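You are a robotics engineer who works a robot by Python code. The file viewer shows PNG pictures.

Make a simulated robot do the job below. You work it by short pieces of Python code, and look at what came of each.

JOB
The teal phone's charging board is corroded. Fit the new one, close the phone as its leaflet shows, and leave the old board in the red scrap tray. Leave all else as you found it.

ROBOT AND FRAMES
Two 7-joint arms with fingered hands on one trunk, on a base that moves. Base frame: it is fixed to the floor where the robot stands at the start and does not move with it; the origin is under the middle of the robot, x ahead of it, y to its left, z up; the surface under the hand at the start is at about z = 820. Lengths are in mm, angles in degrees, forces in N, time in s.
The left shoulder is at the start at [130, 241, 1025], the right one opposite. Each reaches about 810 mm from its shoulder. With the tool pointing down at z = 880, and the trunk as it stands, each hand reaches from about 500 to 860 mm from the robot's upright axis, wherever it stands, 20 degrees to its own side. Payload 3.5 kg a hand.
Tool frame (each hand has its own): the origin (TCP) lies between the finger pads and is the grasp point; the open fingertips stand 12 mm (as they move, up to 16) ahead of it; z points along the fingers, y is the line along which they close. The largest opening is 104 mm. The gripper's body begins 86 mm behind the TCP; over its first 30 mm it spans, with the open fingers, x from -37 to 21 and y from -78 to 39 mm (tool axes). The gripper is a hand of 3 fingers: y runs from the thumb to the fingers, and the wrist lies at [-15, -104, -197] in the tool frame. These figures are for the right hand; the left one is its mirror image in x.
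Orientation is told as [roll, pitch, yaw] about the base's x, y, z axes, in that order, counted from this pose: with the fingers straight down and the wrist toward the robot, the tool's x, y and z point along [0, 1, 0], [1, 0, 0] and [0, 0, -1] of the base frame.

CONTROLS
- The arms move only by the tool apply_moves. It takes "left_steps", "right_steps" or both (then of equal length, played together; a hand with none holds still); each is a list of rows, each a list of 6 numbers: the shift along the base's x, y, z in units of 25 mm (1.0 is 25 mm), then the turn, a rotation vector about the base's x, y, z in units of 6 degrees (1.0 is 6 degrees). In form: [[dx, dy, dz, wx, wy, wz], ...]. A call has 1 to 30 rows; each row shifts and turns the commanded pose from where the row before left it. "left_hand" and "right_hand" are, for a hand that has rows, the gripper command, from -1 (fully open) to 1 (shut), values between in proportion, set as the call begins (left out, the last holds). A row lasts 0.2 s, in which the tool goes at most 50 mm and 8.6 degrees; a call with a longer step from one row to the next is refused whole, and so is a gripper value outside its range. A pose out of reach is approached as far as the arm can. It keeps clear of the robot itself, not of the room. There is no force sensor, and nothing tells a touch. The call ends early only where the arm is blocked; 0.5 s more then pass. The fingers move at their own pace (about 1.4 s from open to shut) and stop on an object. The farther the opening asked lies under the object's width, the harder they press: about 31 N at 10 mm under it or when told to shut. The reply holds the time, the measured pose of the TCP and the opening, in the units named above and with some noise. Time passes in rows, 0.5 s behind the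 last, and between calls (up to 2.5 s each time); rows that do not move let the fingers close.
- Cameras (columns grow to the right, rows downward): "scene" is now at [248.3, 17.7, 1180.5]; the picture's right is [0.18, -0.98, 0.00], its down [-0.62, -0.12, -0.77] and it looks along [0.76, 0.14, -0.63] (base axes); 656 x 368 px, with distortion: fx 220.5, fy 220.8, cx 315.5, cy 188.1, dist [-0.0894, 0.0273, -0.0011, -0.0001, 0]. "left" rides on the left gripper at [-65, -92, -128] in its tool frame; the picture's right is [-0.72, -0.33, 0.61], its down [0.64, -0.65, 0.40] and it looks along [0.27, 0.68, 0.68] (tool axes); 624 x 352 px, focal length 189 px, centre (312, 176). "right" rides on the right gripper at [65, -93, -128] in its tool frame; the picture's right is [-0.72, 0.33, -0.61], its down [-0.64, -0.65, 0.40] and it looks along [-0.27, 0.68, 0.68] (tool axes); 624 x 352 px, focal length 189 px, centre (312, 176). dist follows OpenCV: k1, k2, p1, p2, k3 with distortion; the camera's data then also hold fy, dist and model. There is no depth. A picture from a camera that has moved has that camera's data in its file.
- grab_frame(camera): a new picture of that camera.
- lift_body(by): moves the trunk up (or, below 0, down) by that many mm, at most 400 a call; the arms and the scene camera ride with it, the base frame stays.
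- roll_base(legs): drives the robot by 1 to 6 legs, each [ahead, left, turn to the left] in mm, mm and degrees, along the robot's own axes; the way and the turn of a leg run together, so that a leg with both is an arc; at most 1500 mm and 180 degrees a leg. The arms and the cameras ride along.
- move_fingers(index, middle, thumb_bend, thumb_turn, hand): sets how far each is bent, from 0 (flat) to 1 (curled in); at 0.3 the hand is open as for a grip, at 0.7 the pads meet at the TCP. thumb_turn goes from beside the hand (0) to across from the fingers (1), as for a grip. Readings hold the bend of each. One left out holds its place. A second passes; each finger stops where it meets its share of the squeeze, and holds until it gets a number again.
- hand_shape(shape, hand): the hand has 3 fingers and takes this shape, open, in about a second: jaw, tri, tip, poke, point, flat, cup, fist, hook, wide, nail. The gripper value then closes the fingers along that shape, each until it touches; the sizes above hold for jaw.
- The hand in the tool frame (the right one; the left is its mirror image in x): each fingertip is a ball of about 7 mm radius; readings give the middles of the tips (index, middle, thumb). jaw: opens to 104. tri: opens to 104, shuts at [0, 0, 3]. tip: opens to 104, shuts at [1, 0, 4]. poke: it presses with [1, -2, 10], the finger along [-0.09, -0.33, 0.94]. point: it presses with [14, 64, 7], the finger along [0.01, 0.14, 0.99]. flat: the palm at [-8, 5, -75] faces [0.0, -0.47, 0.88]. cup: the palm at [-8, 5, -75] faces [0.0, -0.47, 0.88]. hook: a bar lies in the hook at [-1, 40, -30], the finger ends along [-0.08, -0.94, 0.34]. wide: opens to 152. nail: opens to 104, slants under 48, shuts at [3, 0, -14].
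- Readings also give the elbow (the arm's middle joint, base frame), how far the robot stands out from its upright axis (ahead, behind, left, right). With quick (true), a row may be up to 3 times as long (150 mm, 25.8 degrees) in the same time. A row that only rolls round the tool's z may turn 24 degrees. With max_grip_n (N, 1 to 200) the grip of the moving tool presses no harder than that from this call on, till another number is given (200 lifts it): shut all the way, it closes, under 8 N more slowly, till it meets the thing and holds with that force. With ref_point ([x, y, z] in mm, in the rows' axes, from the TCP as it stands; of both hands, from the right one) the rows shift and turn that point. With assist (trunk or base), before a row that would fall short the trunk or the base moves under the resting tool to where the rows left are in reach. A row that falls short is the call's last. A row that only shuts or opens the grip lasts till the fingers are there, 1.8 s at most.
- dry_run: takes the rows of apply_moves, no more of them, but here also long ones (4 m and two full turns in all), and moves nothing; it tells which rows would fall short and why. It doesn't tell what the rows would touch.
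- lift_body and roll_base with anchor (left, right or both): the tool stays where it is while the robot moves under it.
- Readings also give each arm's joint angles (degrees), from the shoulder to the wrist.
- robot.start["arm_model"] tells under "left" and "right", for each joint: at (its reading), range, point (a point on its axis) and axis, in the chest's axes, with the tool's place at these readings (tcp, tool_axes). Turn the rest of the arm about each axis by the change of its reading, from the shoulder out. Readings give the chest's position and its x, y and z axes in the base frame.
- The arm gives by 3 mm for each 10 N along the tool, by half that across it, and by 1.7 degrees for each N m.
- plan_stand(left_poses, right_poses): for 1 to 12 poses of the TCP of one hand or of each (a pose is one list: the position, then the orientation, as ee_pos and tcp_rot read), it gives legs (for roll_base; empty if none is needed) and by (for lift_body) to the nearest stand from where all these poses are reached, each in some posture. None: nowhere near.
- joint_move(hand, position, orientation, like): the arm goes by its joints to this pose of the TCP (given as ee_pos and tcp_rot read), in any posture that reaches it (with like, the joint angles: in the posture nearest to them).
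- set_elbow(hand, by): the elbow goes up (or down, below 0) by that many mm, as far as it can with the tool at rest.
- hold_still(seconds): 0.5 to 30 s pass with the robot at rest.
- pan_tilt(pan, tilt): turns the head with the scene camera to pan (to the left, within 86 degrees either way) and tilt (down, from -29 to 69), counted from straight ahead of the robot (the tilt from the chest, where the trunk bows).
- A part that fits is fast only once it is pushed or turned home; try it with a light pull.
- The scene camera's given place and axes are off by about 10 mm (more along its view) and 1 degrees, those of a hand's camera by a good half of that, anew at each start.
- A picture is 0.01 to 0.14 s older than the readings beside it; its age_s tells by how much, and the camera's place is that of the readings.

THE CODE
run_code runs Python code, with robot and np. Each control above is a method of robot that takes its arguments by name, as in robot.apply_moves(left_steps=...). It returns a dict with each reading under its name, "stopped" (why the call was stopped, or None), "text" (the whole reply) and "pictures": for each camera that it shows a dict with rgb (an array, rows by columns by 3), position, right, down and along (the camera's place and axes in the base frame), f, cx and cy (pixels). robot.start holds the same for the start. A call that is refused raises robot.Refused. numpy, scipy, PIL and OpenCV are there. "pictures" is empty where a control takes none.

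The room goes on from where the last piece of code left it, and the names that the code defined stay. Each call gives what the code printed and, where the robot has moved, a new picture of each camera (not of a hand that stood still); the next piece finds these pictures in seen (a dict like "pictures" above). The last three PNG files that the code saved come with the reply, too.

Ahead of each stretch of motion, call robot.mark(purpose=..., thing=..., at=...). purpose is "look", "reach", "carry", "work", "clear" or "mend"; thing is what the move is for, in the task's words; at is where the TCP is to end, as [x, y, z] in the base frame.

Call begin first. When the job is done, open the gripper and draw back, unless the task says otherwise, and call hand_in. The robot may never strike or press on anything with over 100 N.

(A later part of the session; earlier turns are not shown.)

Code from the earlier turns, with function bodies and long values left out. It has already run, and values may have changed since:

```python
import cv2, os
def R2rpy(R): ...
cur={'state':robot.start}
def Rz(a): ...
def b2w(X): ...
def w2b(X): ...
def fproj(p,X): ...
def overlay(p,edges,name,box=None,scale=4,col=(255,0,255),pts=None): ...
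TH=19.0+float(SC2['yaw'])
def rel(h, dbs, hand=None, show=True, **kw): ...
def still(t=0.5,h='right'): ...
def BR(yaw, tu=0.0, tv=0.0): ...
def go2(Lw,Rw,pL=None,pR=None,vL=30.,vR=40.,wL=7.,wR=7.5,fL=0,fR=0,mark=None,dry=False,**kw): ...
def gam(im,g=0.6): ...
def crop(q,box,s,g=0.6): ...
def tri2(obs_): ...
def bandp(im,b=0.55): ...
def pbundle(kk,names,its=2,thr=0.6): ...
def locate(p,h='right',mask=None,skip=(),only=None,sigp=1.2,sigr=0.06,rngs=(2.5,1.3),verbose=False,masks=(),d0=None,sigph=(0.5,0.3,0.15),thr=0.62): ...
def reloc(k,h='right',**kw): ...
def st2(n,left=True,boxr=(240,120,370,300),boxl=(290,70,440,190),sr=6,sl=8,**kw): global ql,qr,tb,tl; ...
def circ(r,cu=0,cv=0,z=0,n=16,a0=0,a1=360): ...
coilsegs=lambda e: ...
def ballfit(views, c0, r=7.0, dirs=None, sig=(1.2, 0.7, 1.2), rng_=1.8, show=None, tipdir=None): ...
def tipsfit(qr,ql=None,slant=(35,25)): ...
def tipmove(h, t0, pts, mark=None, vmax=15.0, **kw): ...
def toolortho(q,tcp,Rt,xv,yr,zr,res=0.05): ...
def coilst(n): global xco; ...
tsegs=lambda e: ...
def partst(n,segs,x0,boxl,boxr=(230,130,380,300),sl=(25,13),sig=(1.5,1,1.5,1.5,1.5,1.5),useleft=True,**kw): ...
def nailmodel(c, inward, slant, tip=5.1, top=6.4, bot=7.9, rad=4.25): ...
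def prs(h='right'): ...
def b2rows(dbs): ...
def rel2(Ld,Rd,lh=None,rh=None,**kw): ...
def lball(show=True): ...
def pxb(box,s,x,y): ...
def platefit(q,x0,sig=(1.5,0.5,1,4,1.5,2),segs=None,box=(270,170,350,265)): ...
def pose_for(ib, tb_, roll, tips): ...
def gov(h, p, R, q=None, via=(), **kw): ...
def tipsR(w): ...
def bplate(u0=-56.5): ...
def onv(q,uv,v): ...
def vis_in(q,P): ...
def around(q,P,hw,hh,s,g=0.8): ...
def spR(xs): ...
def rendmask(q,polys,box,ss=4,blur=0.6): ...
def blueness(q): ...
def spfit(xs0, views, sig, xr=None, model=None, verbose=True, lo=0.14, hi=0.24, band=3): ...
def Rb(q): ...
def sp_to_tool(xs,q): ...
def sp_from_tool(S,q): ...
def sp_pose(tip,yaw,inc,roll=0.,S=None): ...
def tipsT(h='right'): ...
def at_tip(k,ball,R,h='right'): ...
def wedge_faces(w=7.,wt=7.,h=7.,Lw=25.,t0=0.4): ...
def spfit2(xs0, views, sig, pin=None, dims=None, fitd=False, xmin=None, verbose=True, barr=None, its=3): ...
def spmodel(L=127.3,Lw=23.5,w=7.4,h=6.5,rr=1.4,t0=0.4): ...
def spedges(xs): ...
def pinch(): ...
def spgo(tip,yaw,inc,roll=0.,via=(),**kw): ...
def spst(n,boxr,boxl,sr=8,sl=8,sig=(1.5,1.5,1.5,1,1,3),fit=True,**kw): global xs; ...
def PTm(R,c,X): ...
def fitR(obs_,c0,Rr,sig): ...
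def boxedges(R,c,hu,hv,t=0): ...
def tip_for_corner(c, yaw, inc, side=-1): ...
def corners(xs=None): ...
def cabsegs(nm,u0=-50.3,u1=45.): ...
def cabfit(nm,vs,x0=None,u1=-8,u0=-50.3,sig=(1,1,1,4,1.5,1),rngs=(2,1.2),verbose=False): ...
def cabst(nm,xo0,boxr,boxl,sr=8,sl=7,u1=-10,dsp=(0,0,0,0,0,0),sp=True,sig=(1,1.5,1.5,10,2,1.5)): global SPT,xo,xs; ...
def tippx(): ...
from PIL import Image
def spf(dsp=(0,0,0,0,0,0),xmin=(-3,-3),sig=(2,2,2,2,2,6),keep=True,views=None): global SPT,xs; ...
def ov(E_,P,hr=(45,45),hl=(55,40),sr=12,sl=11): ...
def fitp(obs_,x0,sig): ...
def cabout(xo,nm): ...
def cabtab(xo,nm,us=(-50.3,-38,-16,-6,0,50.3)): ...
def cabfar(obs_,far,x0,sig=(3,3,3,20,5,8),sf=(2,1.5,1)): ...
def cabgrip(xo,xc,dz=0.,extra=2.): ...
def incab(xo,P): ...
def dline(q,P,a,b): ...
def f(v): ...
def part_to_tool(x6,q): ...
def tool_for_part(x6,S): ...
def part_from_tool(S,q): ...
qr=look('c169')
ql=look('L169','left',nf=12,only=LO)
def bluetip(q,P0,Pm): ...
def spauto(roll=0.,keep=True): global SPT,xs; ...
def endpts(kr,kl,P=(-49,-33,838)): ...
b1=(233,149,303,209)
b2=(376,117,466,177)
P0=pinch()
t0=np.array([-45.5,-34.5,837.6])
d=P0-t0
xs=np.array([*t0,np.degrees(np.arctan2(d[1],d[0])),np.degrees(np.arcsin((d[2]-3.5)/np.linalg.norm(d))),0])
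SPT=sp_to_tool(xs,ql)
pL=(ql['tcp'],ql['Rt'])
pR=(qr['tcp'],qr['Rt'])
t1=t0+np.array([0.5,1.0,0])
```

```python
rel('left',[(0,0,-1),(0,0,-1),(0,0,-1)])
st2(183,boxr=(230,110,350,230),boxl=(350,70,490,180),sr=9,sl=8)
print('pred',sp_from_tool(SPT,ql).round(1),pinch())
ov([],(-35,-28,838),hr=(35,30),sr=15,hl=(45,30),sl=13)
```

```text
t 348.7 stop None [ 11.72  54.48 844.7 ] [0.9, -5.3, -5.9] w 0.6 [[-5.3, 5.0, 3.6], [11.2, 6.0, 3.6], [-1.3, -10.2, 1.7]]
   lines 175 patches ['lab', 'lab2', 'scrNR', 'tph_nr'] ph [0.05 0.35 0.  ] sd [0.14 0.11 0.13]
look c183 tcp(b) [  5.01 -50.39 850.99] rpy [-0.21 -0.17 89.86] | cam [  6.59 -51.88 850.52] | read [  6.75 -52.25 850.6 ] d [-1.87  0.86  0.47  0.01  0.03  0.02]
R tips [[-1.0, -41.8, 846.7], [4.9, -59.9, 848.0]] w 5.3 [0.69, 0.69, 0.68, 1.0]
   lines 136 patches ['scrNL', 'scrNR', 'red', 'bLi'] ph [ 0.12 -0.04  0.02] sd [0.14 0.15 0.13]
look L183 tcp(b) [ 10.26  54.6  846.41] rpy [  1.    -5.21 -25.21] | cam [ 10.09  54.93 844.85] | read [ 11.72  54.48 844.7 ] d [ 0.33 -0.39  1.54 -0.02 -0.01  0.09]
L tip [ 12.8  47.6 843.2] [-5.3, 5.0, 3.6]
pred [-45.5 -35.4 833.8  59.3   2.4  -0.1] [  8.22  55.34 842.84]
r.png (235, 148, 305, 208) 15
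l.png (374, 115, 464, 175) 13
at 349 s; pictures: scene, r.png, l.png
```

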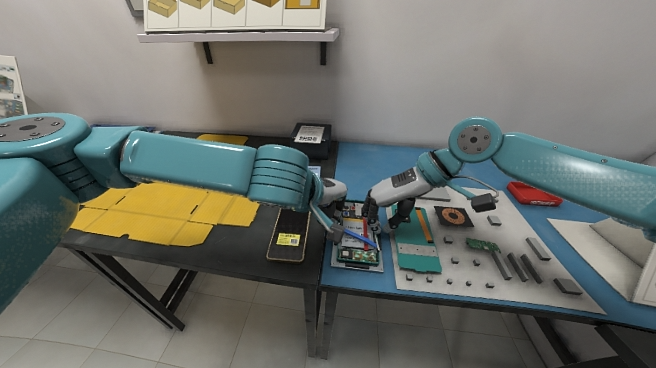

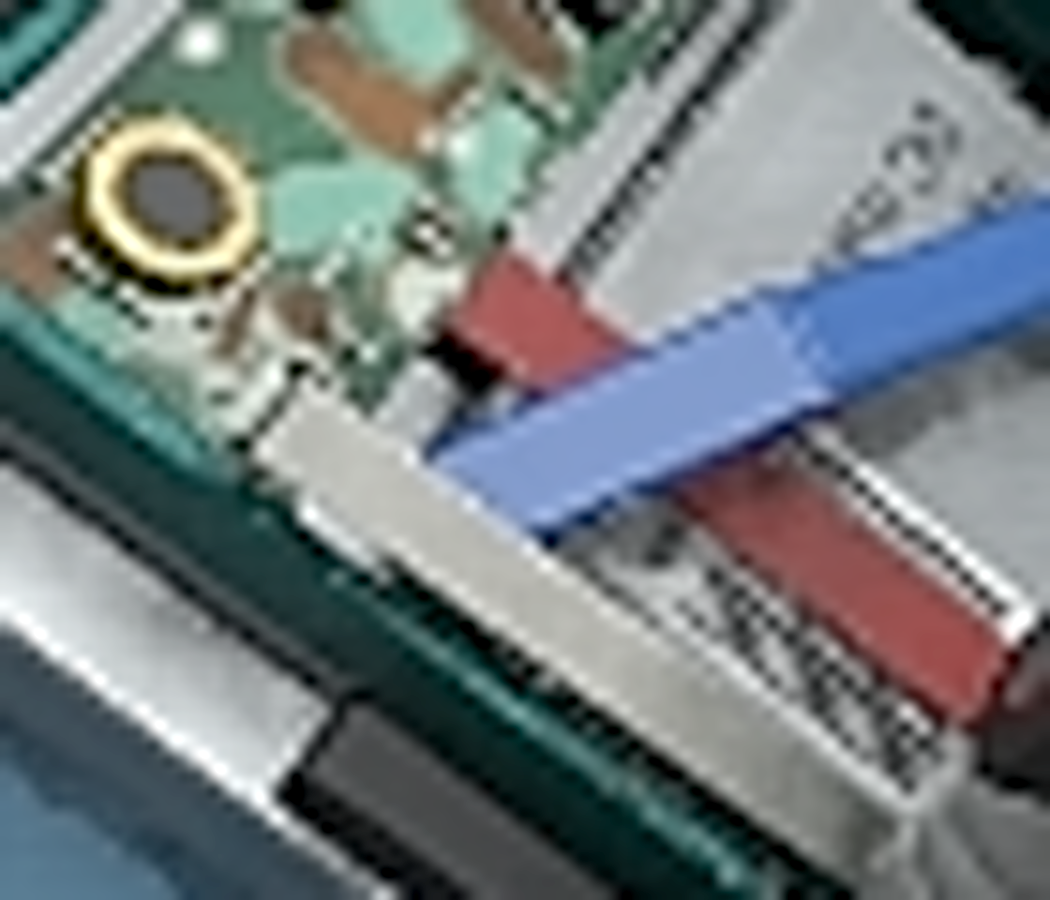

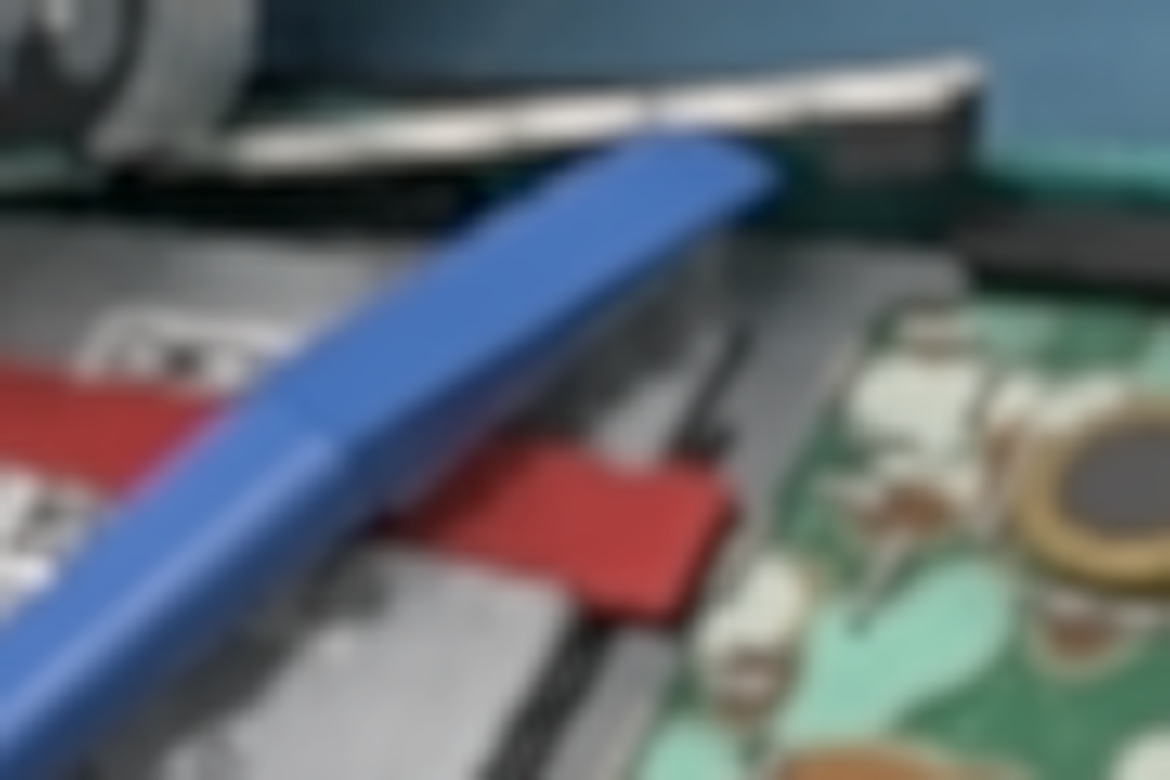

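```python
b1=(235,148,305,208);b2=(374,115,464,175)
for nm,a,b in (('kink far',(838,385),(270,392)),('kink near',(775,292),(337,440)),('near corner',(428,457),(782,175)),('white NL',(300,385),(965,92)),('white NR',(255,450),(980,62))):
    print(nm,tri2([(qr,pxb(b1,15,*a)),(ql,pxb(b2,13,*b))]))
obs_=[(qr,pxb(b1,15,300,385),(-50.3,2.45,0)),(ql,pxb(b2,13,965,88),(-50.3,2.45,0)),(qr,pxb(b1,15,255,450),(-50.3,-2.45,0)),(ql,pxb(b2,13,980,62),(-50.3,-2.45,0))]
xw=cabfar(obs_,np.array([49.7,-33,838]),[0,-38,841.5,35,4,6],sf=(1.5,1,1));cabtab(xw,'white',(-50.3,-38,0,50.3))
Image.fromarray(gam(overlay(ql,cabout(xw,'white'),None,(325,105,475,175),8),0.8)).save('l.png')
Image.fromarray(gam(overlay(qr,cabout(xw,'white'),None,(235,155,315,225),13),0.8)).save('r.png')
```

```text
kink far (array([-25.31, -18.72, 850.55]), [0.25, 0.25])
kink near (array([-31.32, -16.39, 850.95]), [0.17, 0.17])
near corner (array([-41.79, -38.21, 845.73]), [0.44, 0.44])
white NL (array([-49.5 , -41.7 , 848.56]), [0.28, 0.28])
white NR (array([-48.72, -45.04, 846.48]), [0.09, 0.09])
fit [  0.64 -37.9  842.97  37.46   5.24   6.37] res [ 0.3 -0.3 -1.3  0.1 -0.7  0.3  1.2 -0.1]
-50.3 [[-49.2, -41.5, 849.0], [-49.1, -45.4, 846.1]]
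-38 [[-37.0, -40.2, 847.9], [-36.9, -44.1, 845.0]]
0 [[0.6, -36.0, 844.5], [0.7, -39.9, 841.5]]
50.3 [[50.3, -30.4, 839.9], [50.5, -34.3, 836.9]]
at 349 s; pictures: l.png, r.png
```

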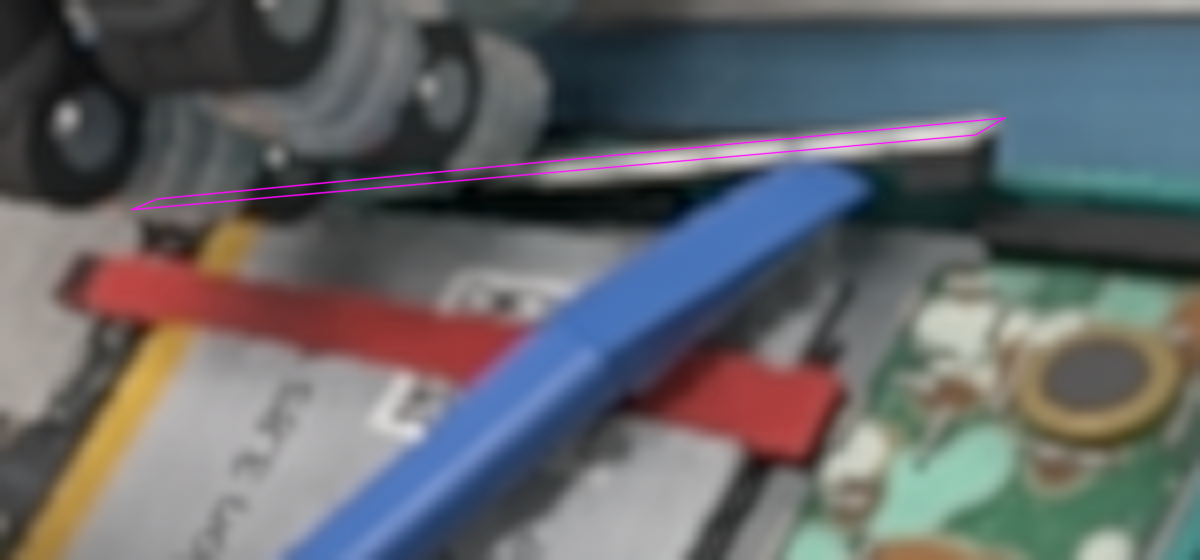

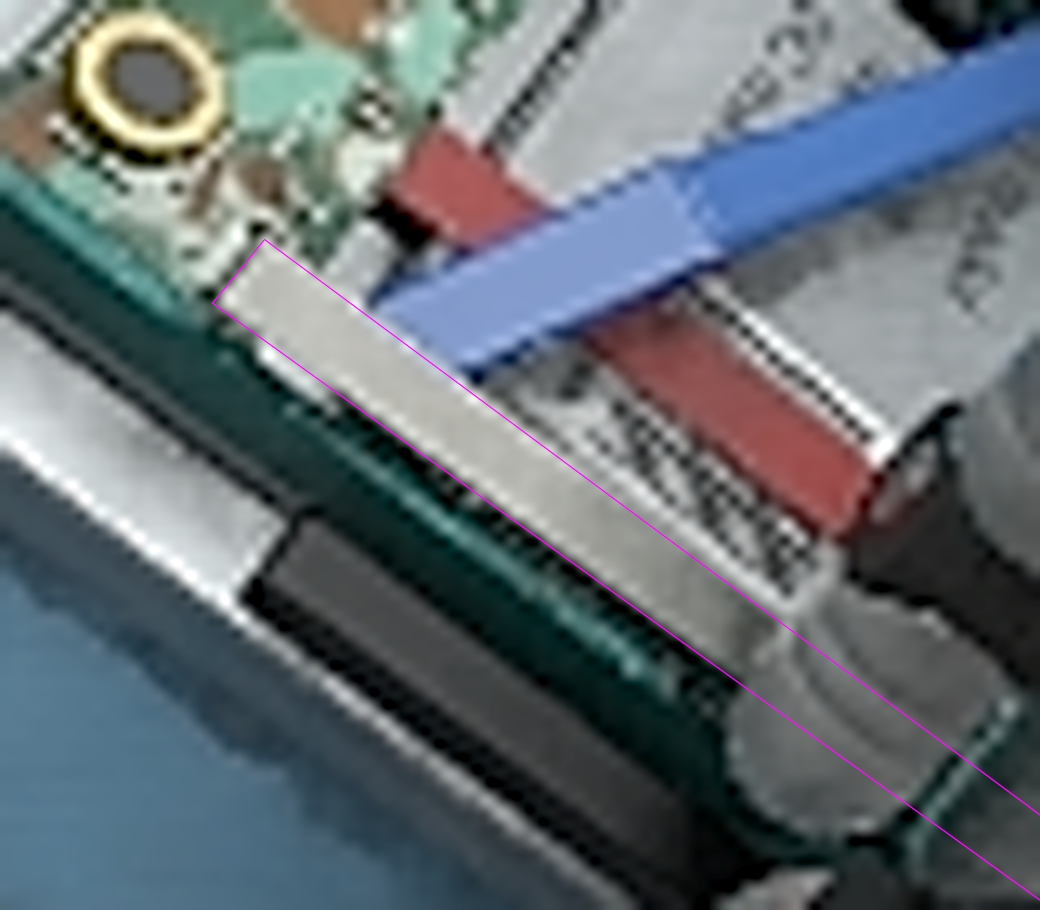

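```python
robot.mark(purpose='carry',thing='white cable',at=[float(v) for v in ql['tcp']+Rz(TH)@np.array([0,-3.5,0.])])
rel2([(0,-0.7,0),(0,-1,0),(0,-1,0),(0,-0.8,0)],[(0,-1,2),(0,-1.5,3),(0,-1.5,3),(0,-1,2)])
st2(184,boxr=(230,110,350,230),boxl=(350,70,490,180),sr=9,sl=8)
ov([],(-38,-36,843),hr=(35,30),sr=15,hl=(70,30),sl=9)
```

```text
t 350.0 [  9.88  54.38 843.9 ] [1.0, -5.2, -5.8] w 0.7 [[-5.3, 5.0, 3.6], [10.8, 4.8, 3.1], [-1.7, -11.2, 2.0]] [0.7, 0.71, 0.67, 1.0]
t 350.0 [  7.28 -57.09 859.  ] [-0.2, -0.2, 109.2] w 4.8 [[6.2, 8.1, 3.9], [-11.1, 9.4, 2.5], [0.1, -9.5, 3.0]] [0.69, 0.69, 0.68, 1.0]
   lines 176 patches ['lab', 'lab2', 'scrNR', 'tph_nr', 'binp'] ph [-0.05  0.26 -0.03] sd [0.15 0.12 0.13]
look c184 tcp(b) [  5.85 -55.3  861.07] rpy [-0.25 -0.18 89.88] | cam [  5.77 -55.6  861.31] | read [  7.28 -57.09 859.  ] d [ 0.    0.33 -0.22 -0.01  0.    0.01]
R tips [[-0.3, -47.2, 857.2], [5.7, -64.8, 858.0]] w 4.8 [0.69, 0.69, 0.68, 1.0]
   lines 133 patches ['scrNL', 'scrNR', 'red', 'bLi', 'binp'] ph [ 0.18 -0.14  0.04] sd [0.14 0.16 0.13]
look L184 tcp(b) [  9.85  54.07 846.2 ] rpy [  1.01  -5.18 -25.04] | cam [ 10.34  53.89 845.44] | read [  9.88  54.38 843.9 ] d [-0.46 -0.08  0.78 -0.02 -0.    0.07]
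L tip [ 12.4  47.1 843. ] [-5.3, 5.0, 3.6]
r.png (227, 150, 297, 210) 15
l.png (355, 103, 495, 163) 9
at 350 s; pictures: scene, right, r.png, l.png
```

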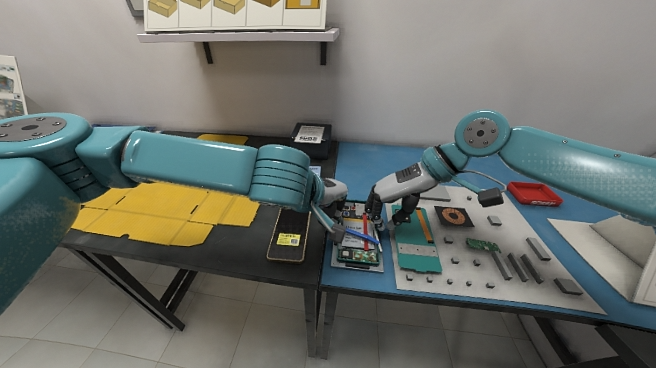

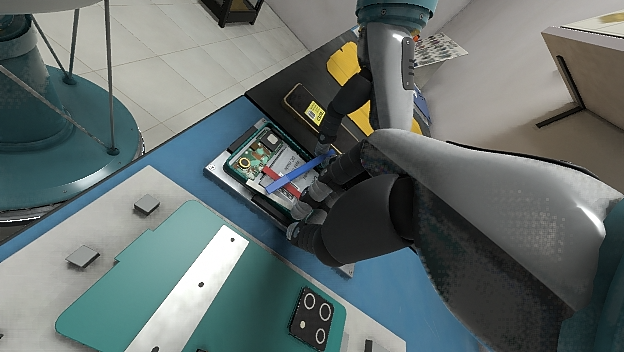

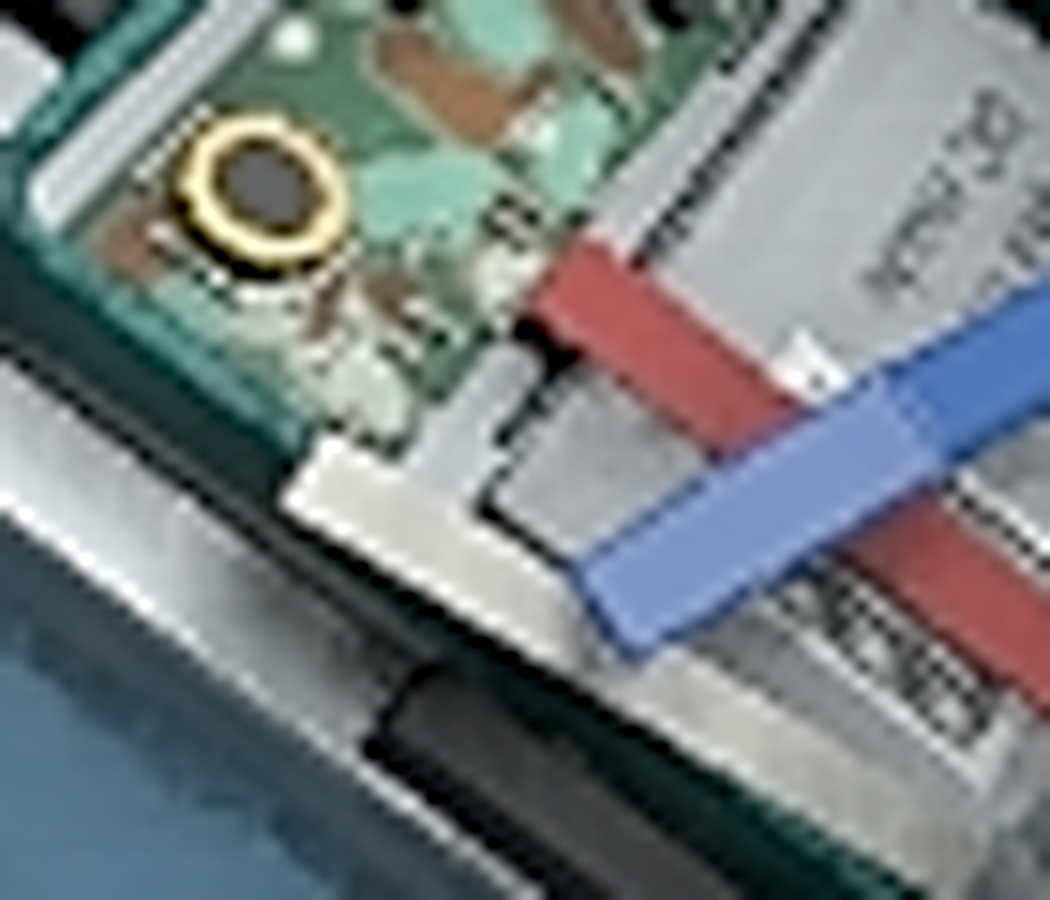

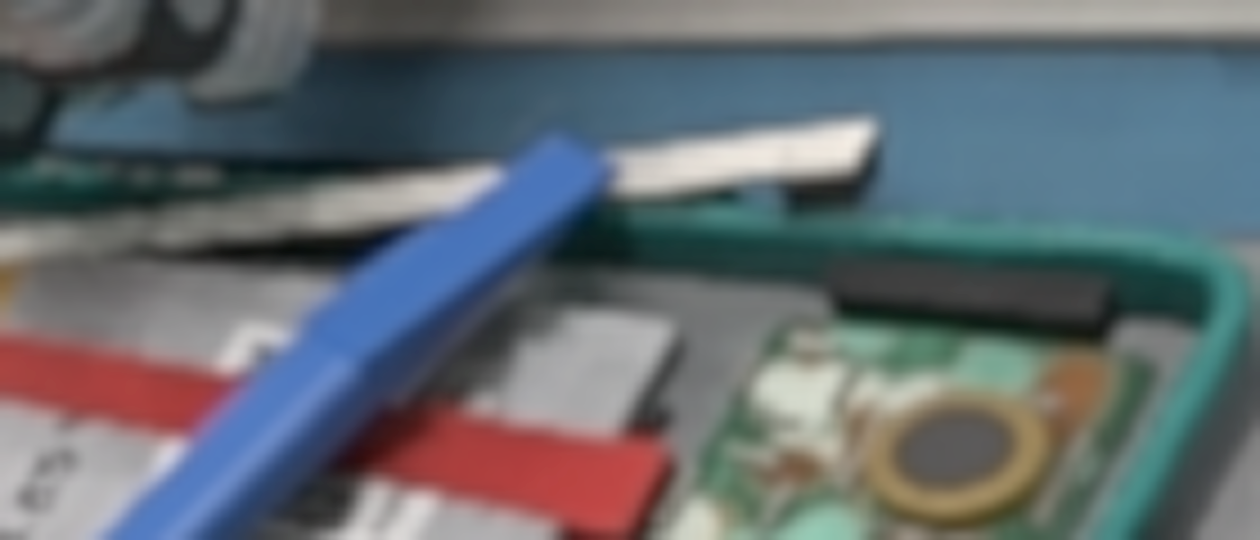

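```python
b1=(227,150,297,210);b2=(355,103,495,163)
obs_=[(qr,pxb(b1,15,328,430),(-50.3,2.45,0)),(ql,pxb(b2,9,858,175),(-50.3,2.45,0)),(qr,pxb(b1,15,278,500),(-50.3,-2.45,0)),(ql,pxb(b2,9,880,118),(-50.3,-2.45,0))]
xw=cabfar(obs_,np.array([49.7,-33,838]),[0,-40,841,10,3,8],sf=(2,1.5,1.5))
xw,W_=cabfit('white',[qr,ql],x0=xw,u1=5,sig=(0.5,0.7,0.7,6,0.7,0.7),rngs=(1.5,1));cabtab(xw,'white',(-50.3,-38,0,50.3))
SPT=sp_to_tool(np.array([-31,-41,846,68,-2,0.]),ql);spauto()
Image.fromarray(gam(overlay(ql,cabout(xw,'white')+spedges(xs),None,(300,95,510,255),6),0.8)).save('l.png')
Image.fromarray(gam(overlay(qr,cabout(xw,'white')+spedges(xs),None,(215,115,375,295),6),0.8)).save('r.png')
```

```text
fit [  0.7  -40.21 841.31   3.34   3.81   8.19] res [-0.4  0.  -0.1 -0.2  0.2 -0.1 -0.   0.2]
white [  0.65 -39.33 841.68   6.24   3.77   9.07] near [-48.92 -47.24 845.  ] far [ 50.21 -31.42 838.37]
-50.3 [[-49.3, -44.8, 845.3], [-48.5, -49.6, 844.7]]
-38 [[-37.2, -42.9, 844.5], [-36.4, -47.7, 843.9]]
0 [[0.3, -36.9, 842.0], [1.0, -41.7, 841.4]]
50.3 [[49.8, -29.0, 838.6], [50.6, -33.8, 838.1]]
auto [-30.9 -44.  847.4  69.   -4.5   0. ] [0.05, 0.05] 106.0 | pred [-31. -41. 846.  68.  -2.  -0.]
spudger [-30.64 -44.27 846.3   69.4   -2.89  -3.7 ] sd [0.04 0.04 0.04 0.06 0.09 0.5 ] cost 388
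[[-27.37, -45.49, 846.52], [-33.92, -43.05, 846.07]]
at 350 s; pictures: l.png, r.png
```

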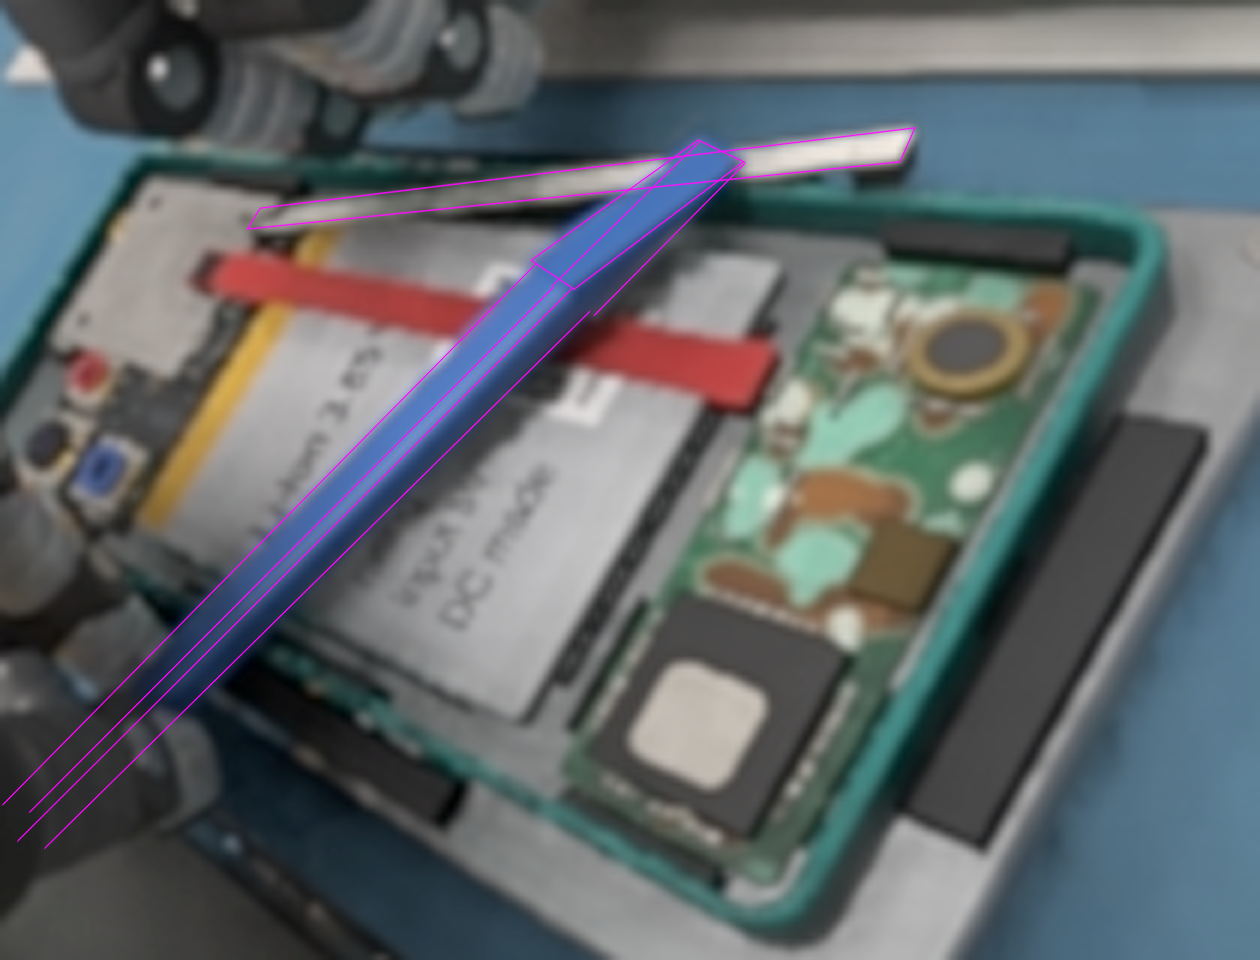

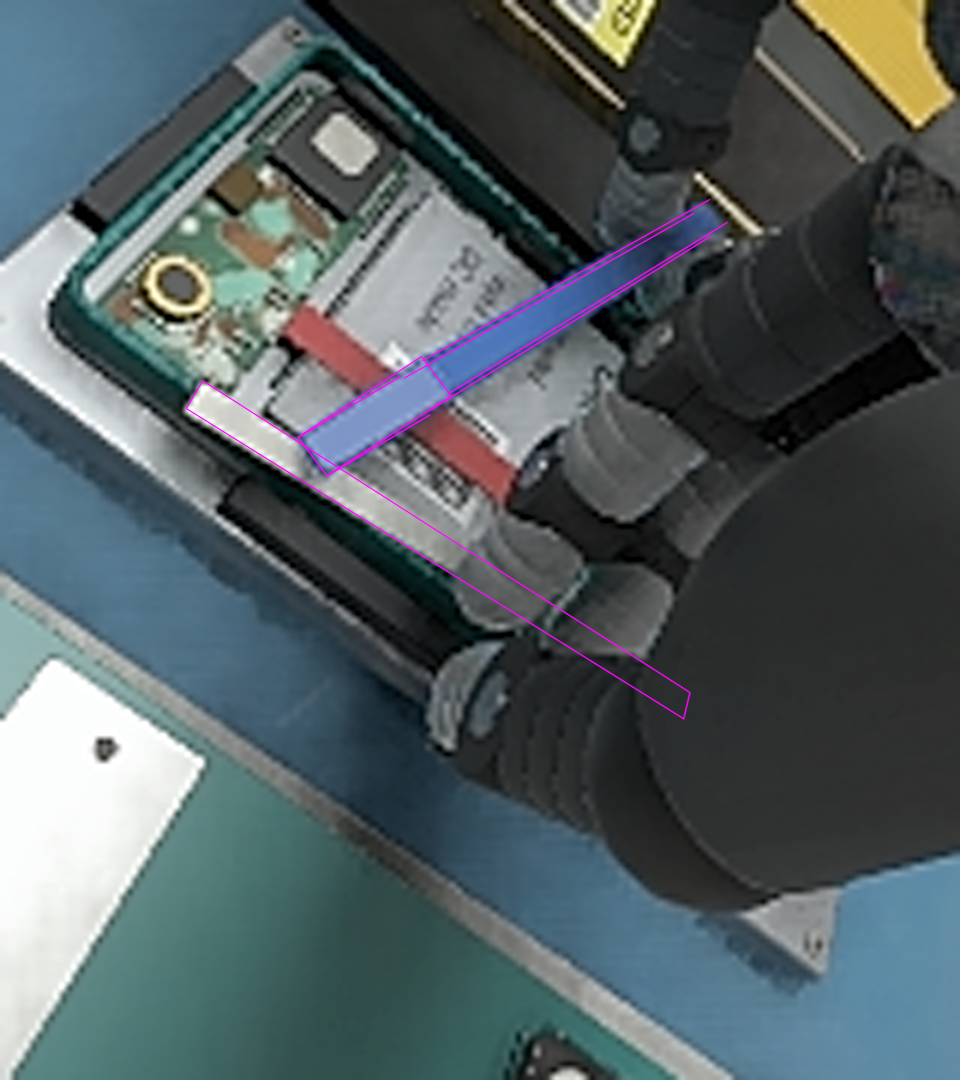

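```python
WHITE_PK=xw.copy()
SPT=sp_to_tool(np.array([-36,-42,838.5,66,2,0.])*0+xs+np.array([-2.5,1,-3.0,-1.5,1.6,3]),ql);print(SPT[0])
pL=(ql['tcp'],ql['Rt']);pR=(qr['tcp'],qr['Rt'])
Lw=[sp_pose((-33,-36,851),66,8),sp_pose((-38,-15,852),45,22),sp_pose((-41,-4,848),12,40),sp_pose((-41,-3,842.5),0,46)]
Rw=[(b2w(np.array([-8,-85,868.])),BR(72)),(b2w(np.array([-25,-105,862.])),BR(50))]
for p_,R_ in Lw: print(w2b(p_),R2rpy(Rz(-TH)@R_))
r=go2(Lw,Rw,pL=pL,pR=pR,vL=22,vR=14,wL=7,wR=7,dry=True)
```

```text
[-106.42    1.98    1.21]
[ 12.5   58.14 870.99] [ 10.28  -3.95 -27.64]
[ 32.6   50.96 896.68] [ 24.27  -2.95 -49.49]
[ 36.01   9.02 920.33] [ 42.21  -1.42 -83.18]
[ 29.04  -6.28 922.59] [ 48.19  -0.87 -95.3 ]
DRY: 14 every row is in reach
left fingertips at the last pose, as now bent (base frame): [[681.0, 167.0, 912.0], [691.0, 169.0, 925.0], [678.0, 182.0, 915.0]]
right fingertips at the last pose, as now bent (base frame): [[659.0, 72.0, 857.0], [675.0, 66.0, 858.0], [658.0, 54.0, 858.0]]
at 350 s; pictures: scene
```

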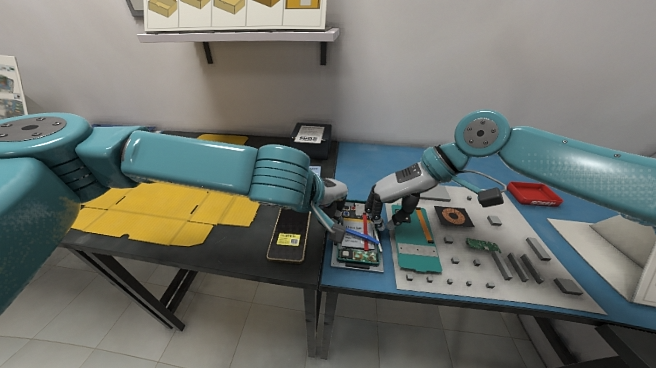

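```python
Lw=[sp_pose((-27,-33,852),66,4),sp_pose((-36,-15,853),45,22),sp_pose((-41,-4,849),12,40),sp_pose((-42,-3,844.5),0,46)]
r=go2(Lw,Rw,pL=pL,pR=pR,vL=22,vR=14,wL=7,wR=7,mark=('reach','old board','left'))
st2(185,boxr=(200,90,440,280),boxl=(330,60,540,240),sr=5,sl=6)
spauto()
ov(spedges(xs),(-42,-3,840),hr=(55,45),sr=10,hl=(60,50),sl=9)
```

```text
t 353.3 stopped None
  left [679.9, 171.2, 920.2] [48.1, -0.4, -76.4] w 0.7 jaw q [127.7, 28.0, -104.0, 116.7, 51.0, -39.1, 5.5]
  right [661.7, 60.7, 861.8] [0.0, -0.4, 69.3] w 4.8 jaw q [120.6, 52.1, -98.6, 118.4, 87.3, -51.4, 17.0]
   lines 172 patches ['lab', 'lab2', 'scrNL', 'scrNR', 'tph_fr', 'tph_nr', 'blue', 'dark', 'bLi', 'bmod', 'binp'] ph [ 0.09  0.33 -0.03] sd [0.09 0.12 0.13]
look c185 tcp(b) [ -25.01 -105.36  862.25] rpy [ 0.09 -0.33 50.01] | cam [ -25.13 -105.96  861.12] | read [ -24.99 -107.05  861.8 ] d [ 0.01  0.64  1.21  0.02  0.06 -0.05]
R tips [[-24.5, -95.2, 858.4], [-31.2, -112.6, 859.2]] w 4.8 [0.69, 0.69, 0.68, 1.0]
   lines 132 patches ['scrNL', 'blue', 'red', 'dark', 'bLi'] ph [ 0.15 -0.23  0.1 ] sd [0.13 0.12 0.24]
look L185 tcp(b) [ 27.9  -10.1  923.75] rpy [ 48.07  -0.42 -95.62] | cam [ 29.18  -8.   921.56] | read [ 28.62  -8.73 920.2 ] d [-0.44 -2.15  2.11 -0.03 -0.02 -0.09]
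L tip [ 26.6 -14.1 917.1] [-5.6, 4.1, 3.8]
auto [-32.3  25.4 851.6 -27.4  41.8   0. ] [1.59, 1.59] 102.8 | pred [-42.2  -5.8 843.8  -0.8  45.9   0.7]
spudger [-33.31  24.91 850.57 -25.21  43.58  29.35] sd [0.08 0.06 0.13 0.08 0.09 0.8 ] cost 182
[[-33.54, 21.65, 849.33], [-33.08, 28.18, 851.82]]
r.png (202, 85, 312, 175) 10
l.png (370, 74, 490, 174) 9
at 353 s; pictures: scene, right, left, r.png, l.png
```

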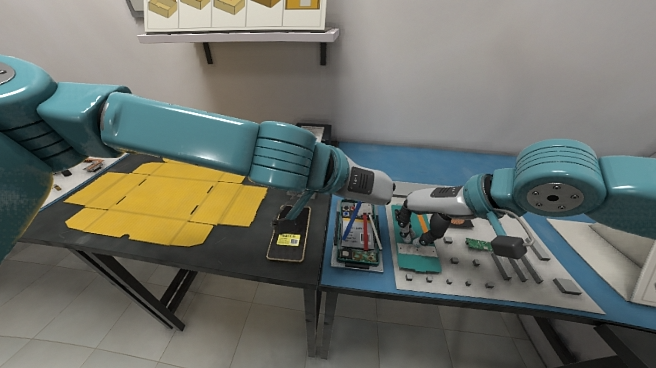

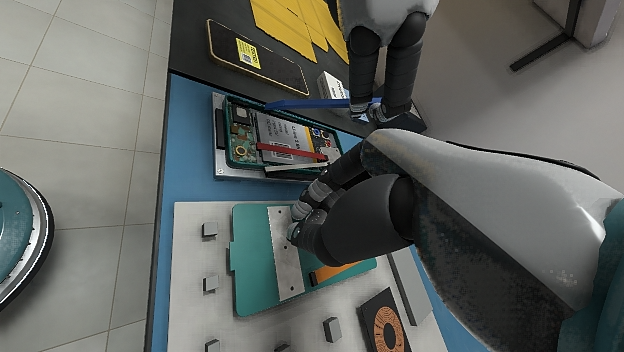

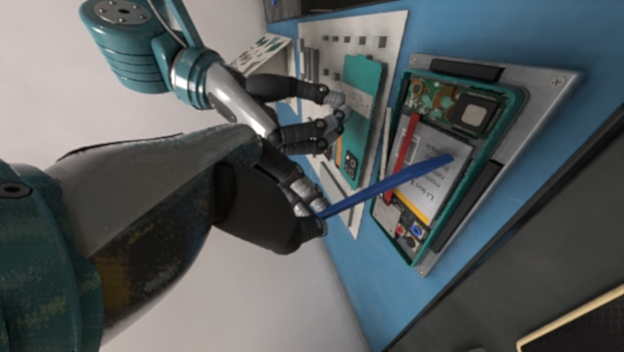

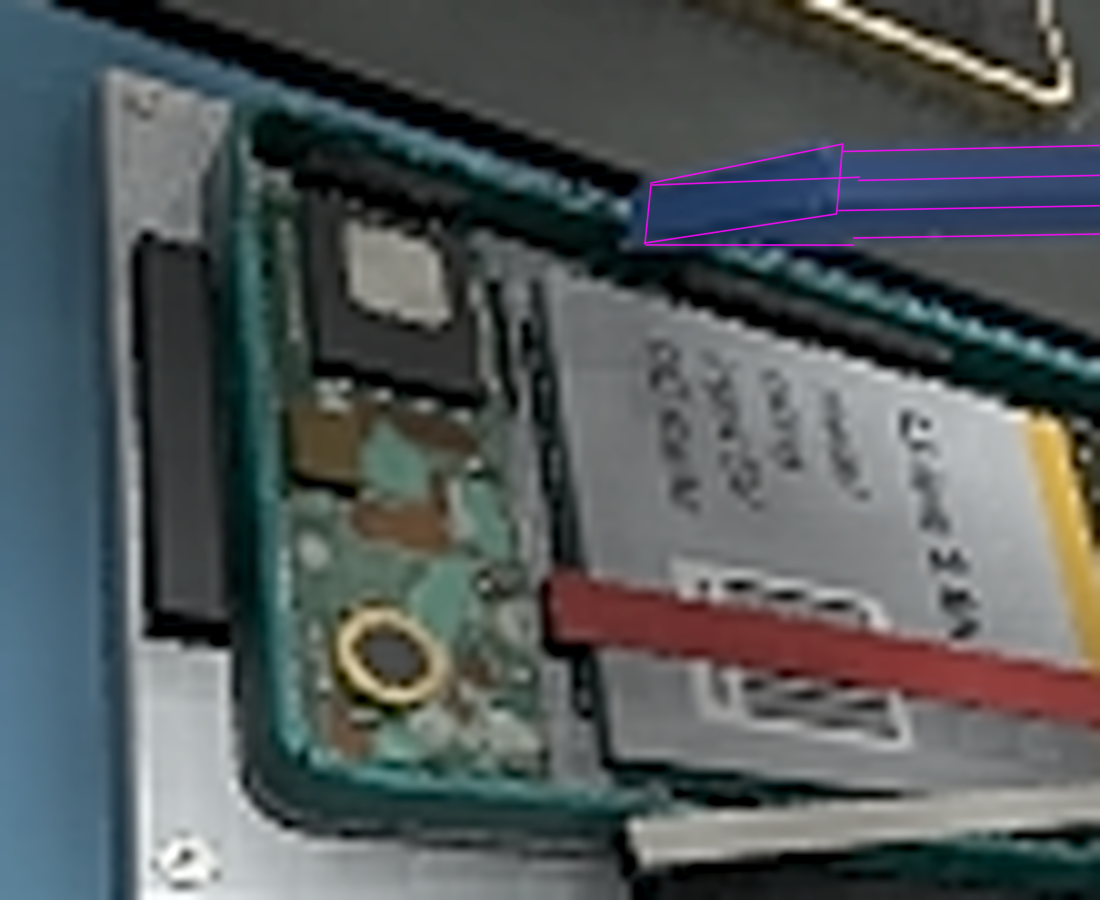

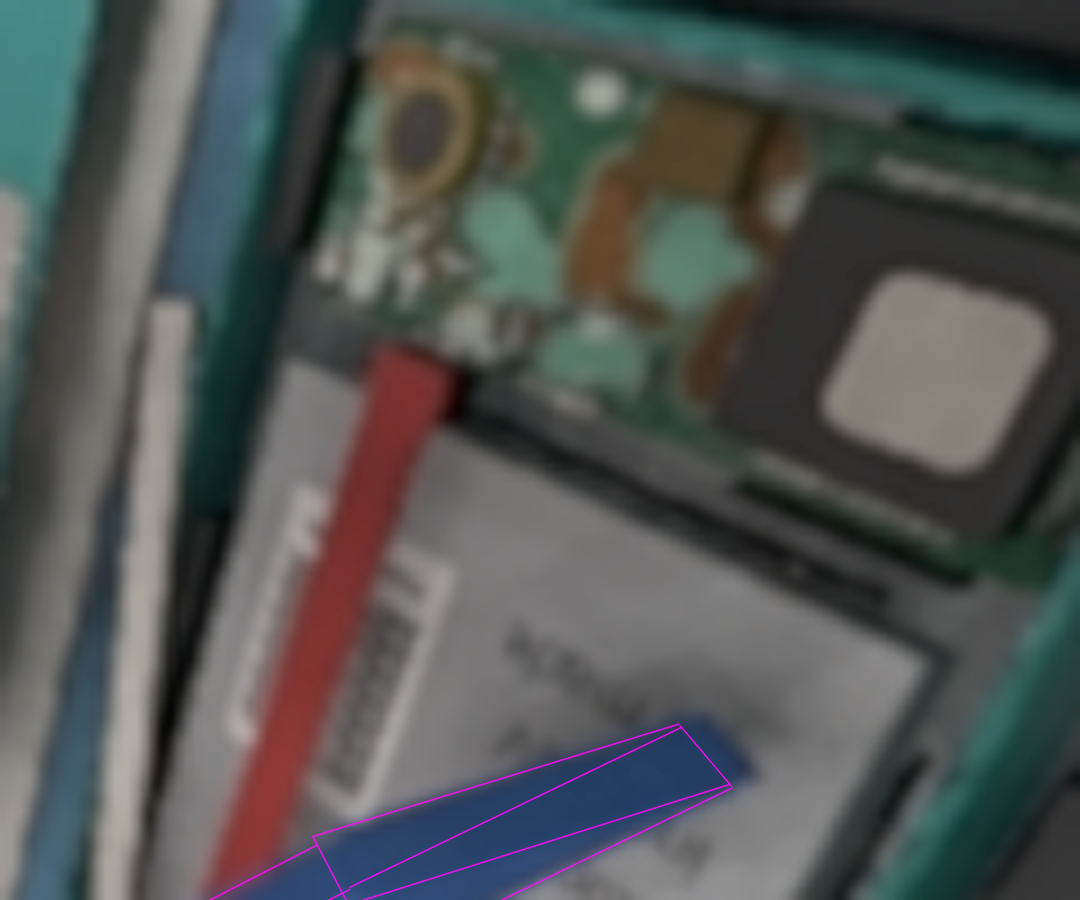

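```python
print(tipsT('left'))
still(2.0,'left')
st2(186,boxr=(200,90,440,280),boxl=(330,60,540,240),sr=5,sl=6)
spauto(keep=False)
ov(spedges(xs),(-38,10,845),hr=(55,45),sr=10,hl=(60,50),sl=9)
```

```text
[[ -5.6   4.1   3.8]
 [ 12.5   9.    4.5]
 [  6.  -10.4   2.1]]
t 355.3 [ 28.56  -8.91 919.8 ] [48.1, -0.5, -76.3] w 1.0 [[-5.2, 6.0, 2.6], [10.1, 5.8, 2.6], [0.0, -10.7, 1.9]] [0.7, 0.7, 0.67, 1.0]
   lines 172 patches ['lab', 'lab2', 'scrNL', 'scrNR', 'tph_fr', 'tph_nr', 'blue', 'dark', 'pcb'] ph [-0.11  0.39 -0.  ] sd [0.09 0.12 0.13]
look c186 tcp(b) [ -24.98 -105.38  862.1 ] rpy [ 0.09 -0.33 50.02] | cam [ -25.06 -105.98  861.  ] | read [ -24.99 -107.05  861.7 ] d [-0.05  0.62  1.17  0.02  0.06 -0.05]
R tips [[-24.5, -95.2, 858.3], [-31.2, -112.6, 859.1]] w 4.8 [0.69, 0.69, 0.68, 1.0]
   lines 131 patches ['scrNL', 'blue', 'red', 'dark', 'pcb', 'bLi', 'bmod', 'binp'] ph [ 0.21 -0.33  0.11] sd [0.12 0.12 0.22]
look L186 tcp(b) [ 27.87 -10.26 923.41] rpy [ 48.02  -0.45 -95.51] | cam [ 29.19  -8.16 921.21] | read [ 28.56  -8.91 919.8 ] d [-0.5  -2.17  2.05 -0.02 -0.05 -0.09]
L tip [ 25.8 -16.1 917.8] [-5.2, 6.0, 2.6]
auto [-27.2  -1.7 855.1  -6.4  45.7   0. ] [9.32, 9.32] 87.7 | pred [-33.5  24.6 850.3 -25.1  43.5  29.3]
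spudger [-29.48  -5.01 851.15  -4.22  47.53 -20.83] sd [0.12 0.07 0.2  0.14 0.11 0.98] cost 385
[[-30.63, -8.2, 851.99], [-28.32, -1.81, 850.31]]
r.png (206, 73, 316, 163) 10
l.png (378, 89, 498, 189) 9
at 355 s; pictures: scene, r.png, l.png
```

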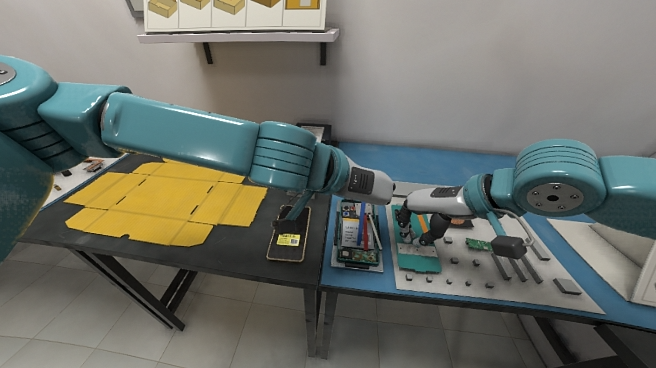

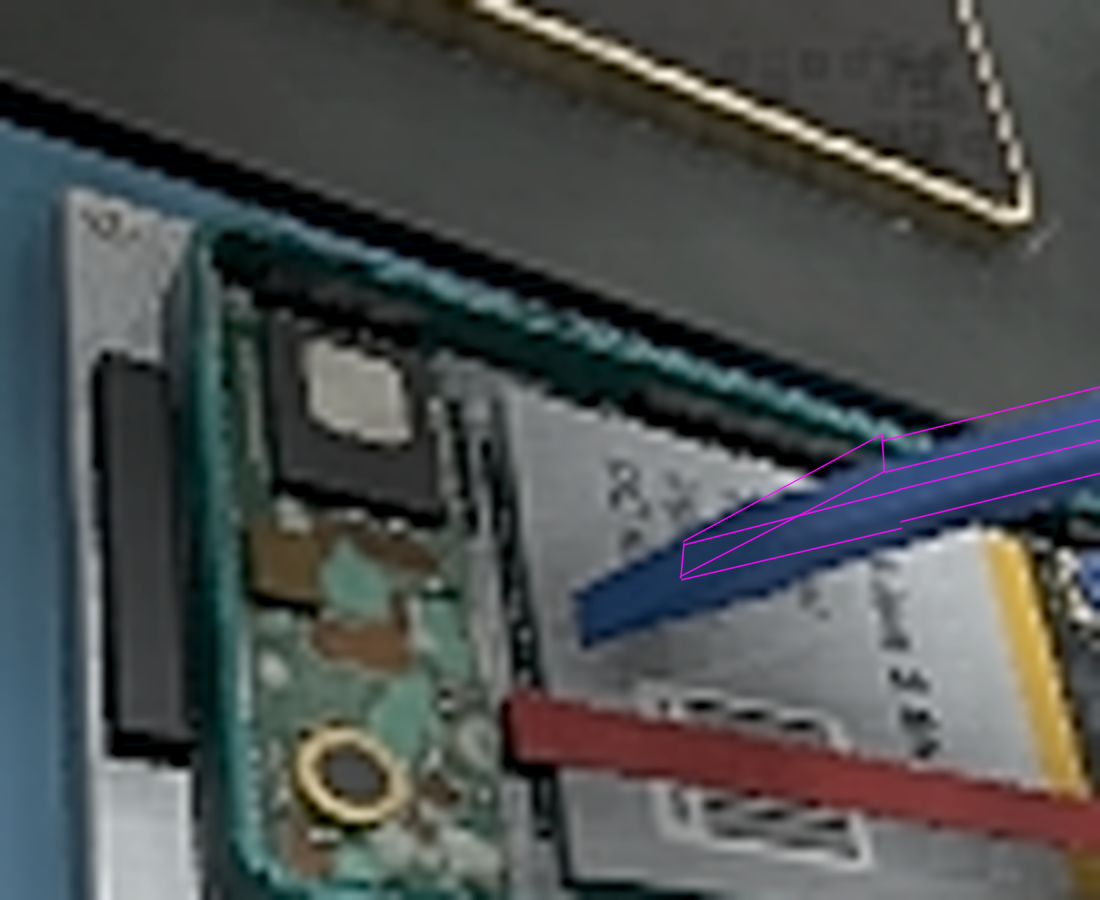

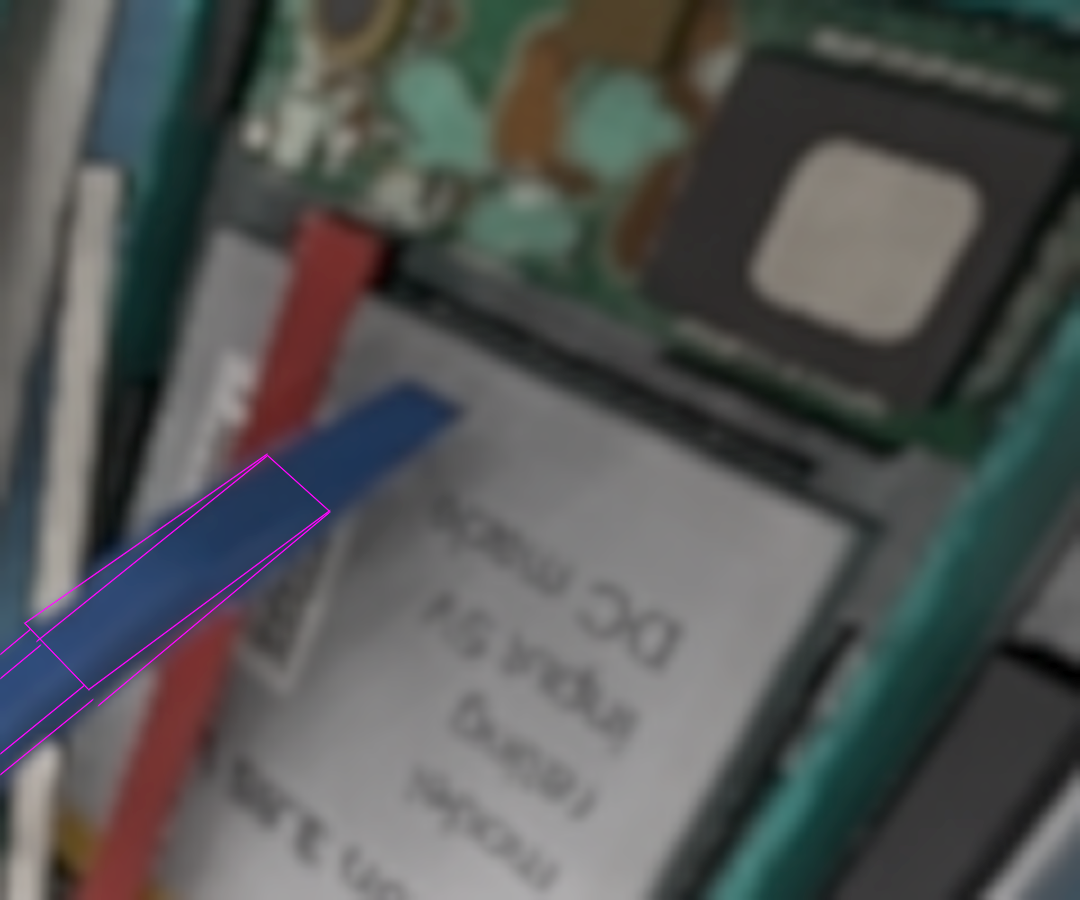

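```python
def bluetip(q,P0,Pm):
    a=np.asarray(q['rgb'],np.float32)+2;bl=(a[...,2]>1.45*a[...,0])&(a[...,2]>1.4*a[...,1])&(a[...,2]>40)
    n_,lab=cv2.connectedComponents(bl.astype(np.uint8));u0=fproj(q,b2w(np.array([P0])))[0];um=fproj(q,b2w(np.array([Pm])))[0]
    best=None
    for k in range(1,n_):
        yy,xx=np.nonzero(lab==k)
        if len(yy)<100: continue
        d=np.hypot(xx-um[0],yy-um[1]).min()
        if best is None or d<best[0]: best=(d,xx,yy)
    Pp=np.c_[best[1],best[2]].astype(float);e=um-u0;e/=np.linalg.norm(e);s_=(Pp-u0)@e;k=s_>s_.max()-14
    c=Pp[k].mean(0);e=c-u0;e/=np.linalg.norm(e);s_=(Pp-u0)@e;k=s_>s_.max()-4.5;c=Pp[k].mean(0)
    return c+e*(np.percentile(s_[k],85)-((c-u0)@e))
SPT=sp_to_tool(np.array([-38,-7,841,-1,47,0.]),ql)
spauto();print(SPT[0])
b1=(206,73,316,163);b2=(378,89,498,189)
print(tri2([(qr,pxb(b1,10,574,598)),(ql,pxb(b2,9,464,410))]),tri2([(qr,pxb(b1,10,582,646)),(ql,pxb(b2,9,408,378))]))
ov(spedges(xs),(-38,-5,842),hr=(45,35),sr=12,hl=(50,40),sl=11)
```

```text
auto [-34.8  -5.2 839.7  -2.5  48.6   0. ] [0.02, 0.02] 104.2 | pred [-38.  -7. 841.  -1.  47.  -0.]
spudger [-35.05  -5.43 839.24  -1.39  50.05   7.08] sd [0.05 0.05 0.09 0.11 0.07 0.96] cost 170
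[[-34.8, -8.91, 838.96], [-35.3, -1.95, 839.51]]
[-104.78    0.58    9.4 ]
(array([-35.36,  -2.58, 838.77]), [0.19, 0.19]) (array([-35.39,  -8.77, 838.73]), [0.08, 0.08])
r.png (217, 96, 307, 166) 12
l.png (374, 89, 474, 169) 11
at 355 s; pictures: r.png, l.png
```

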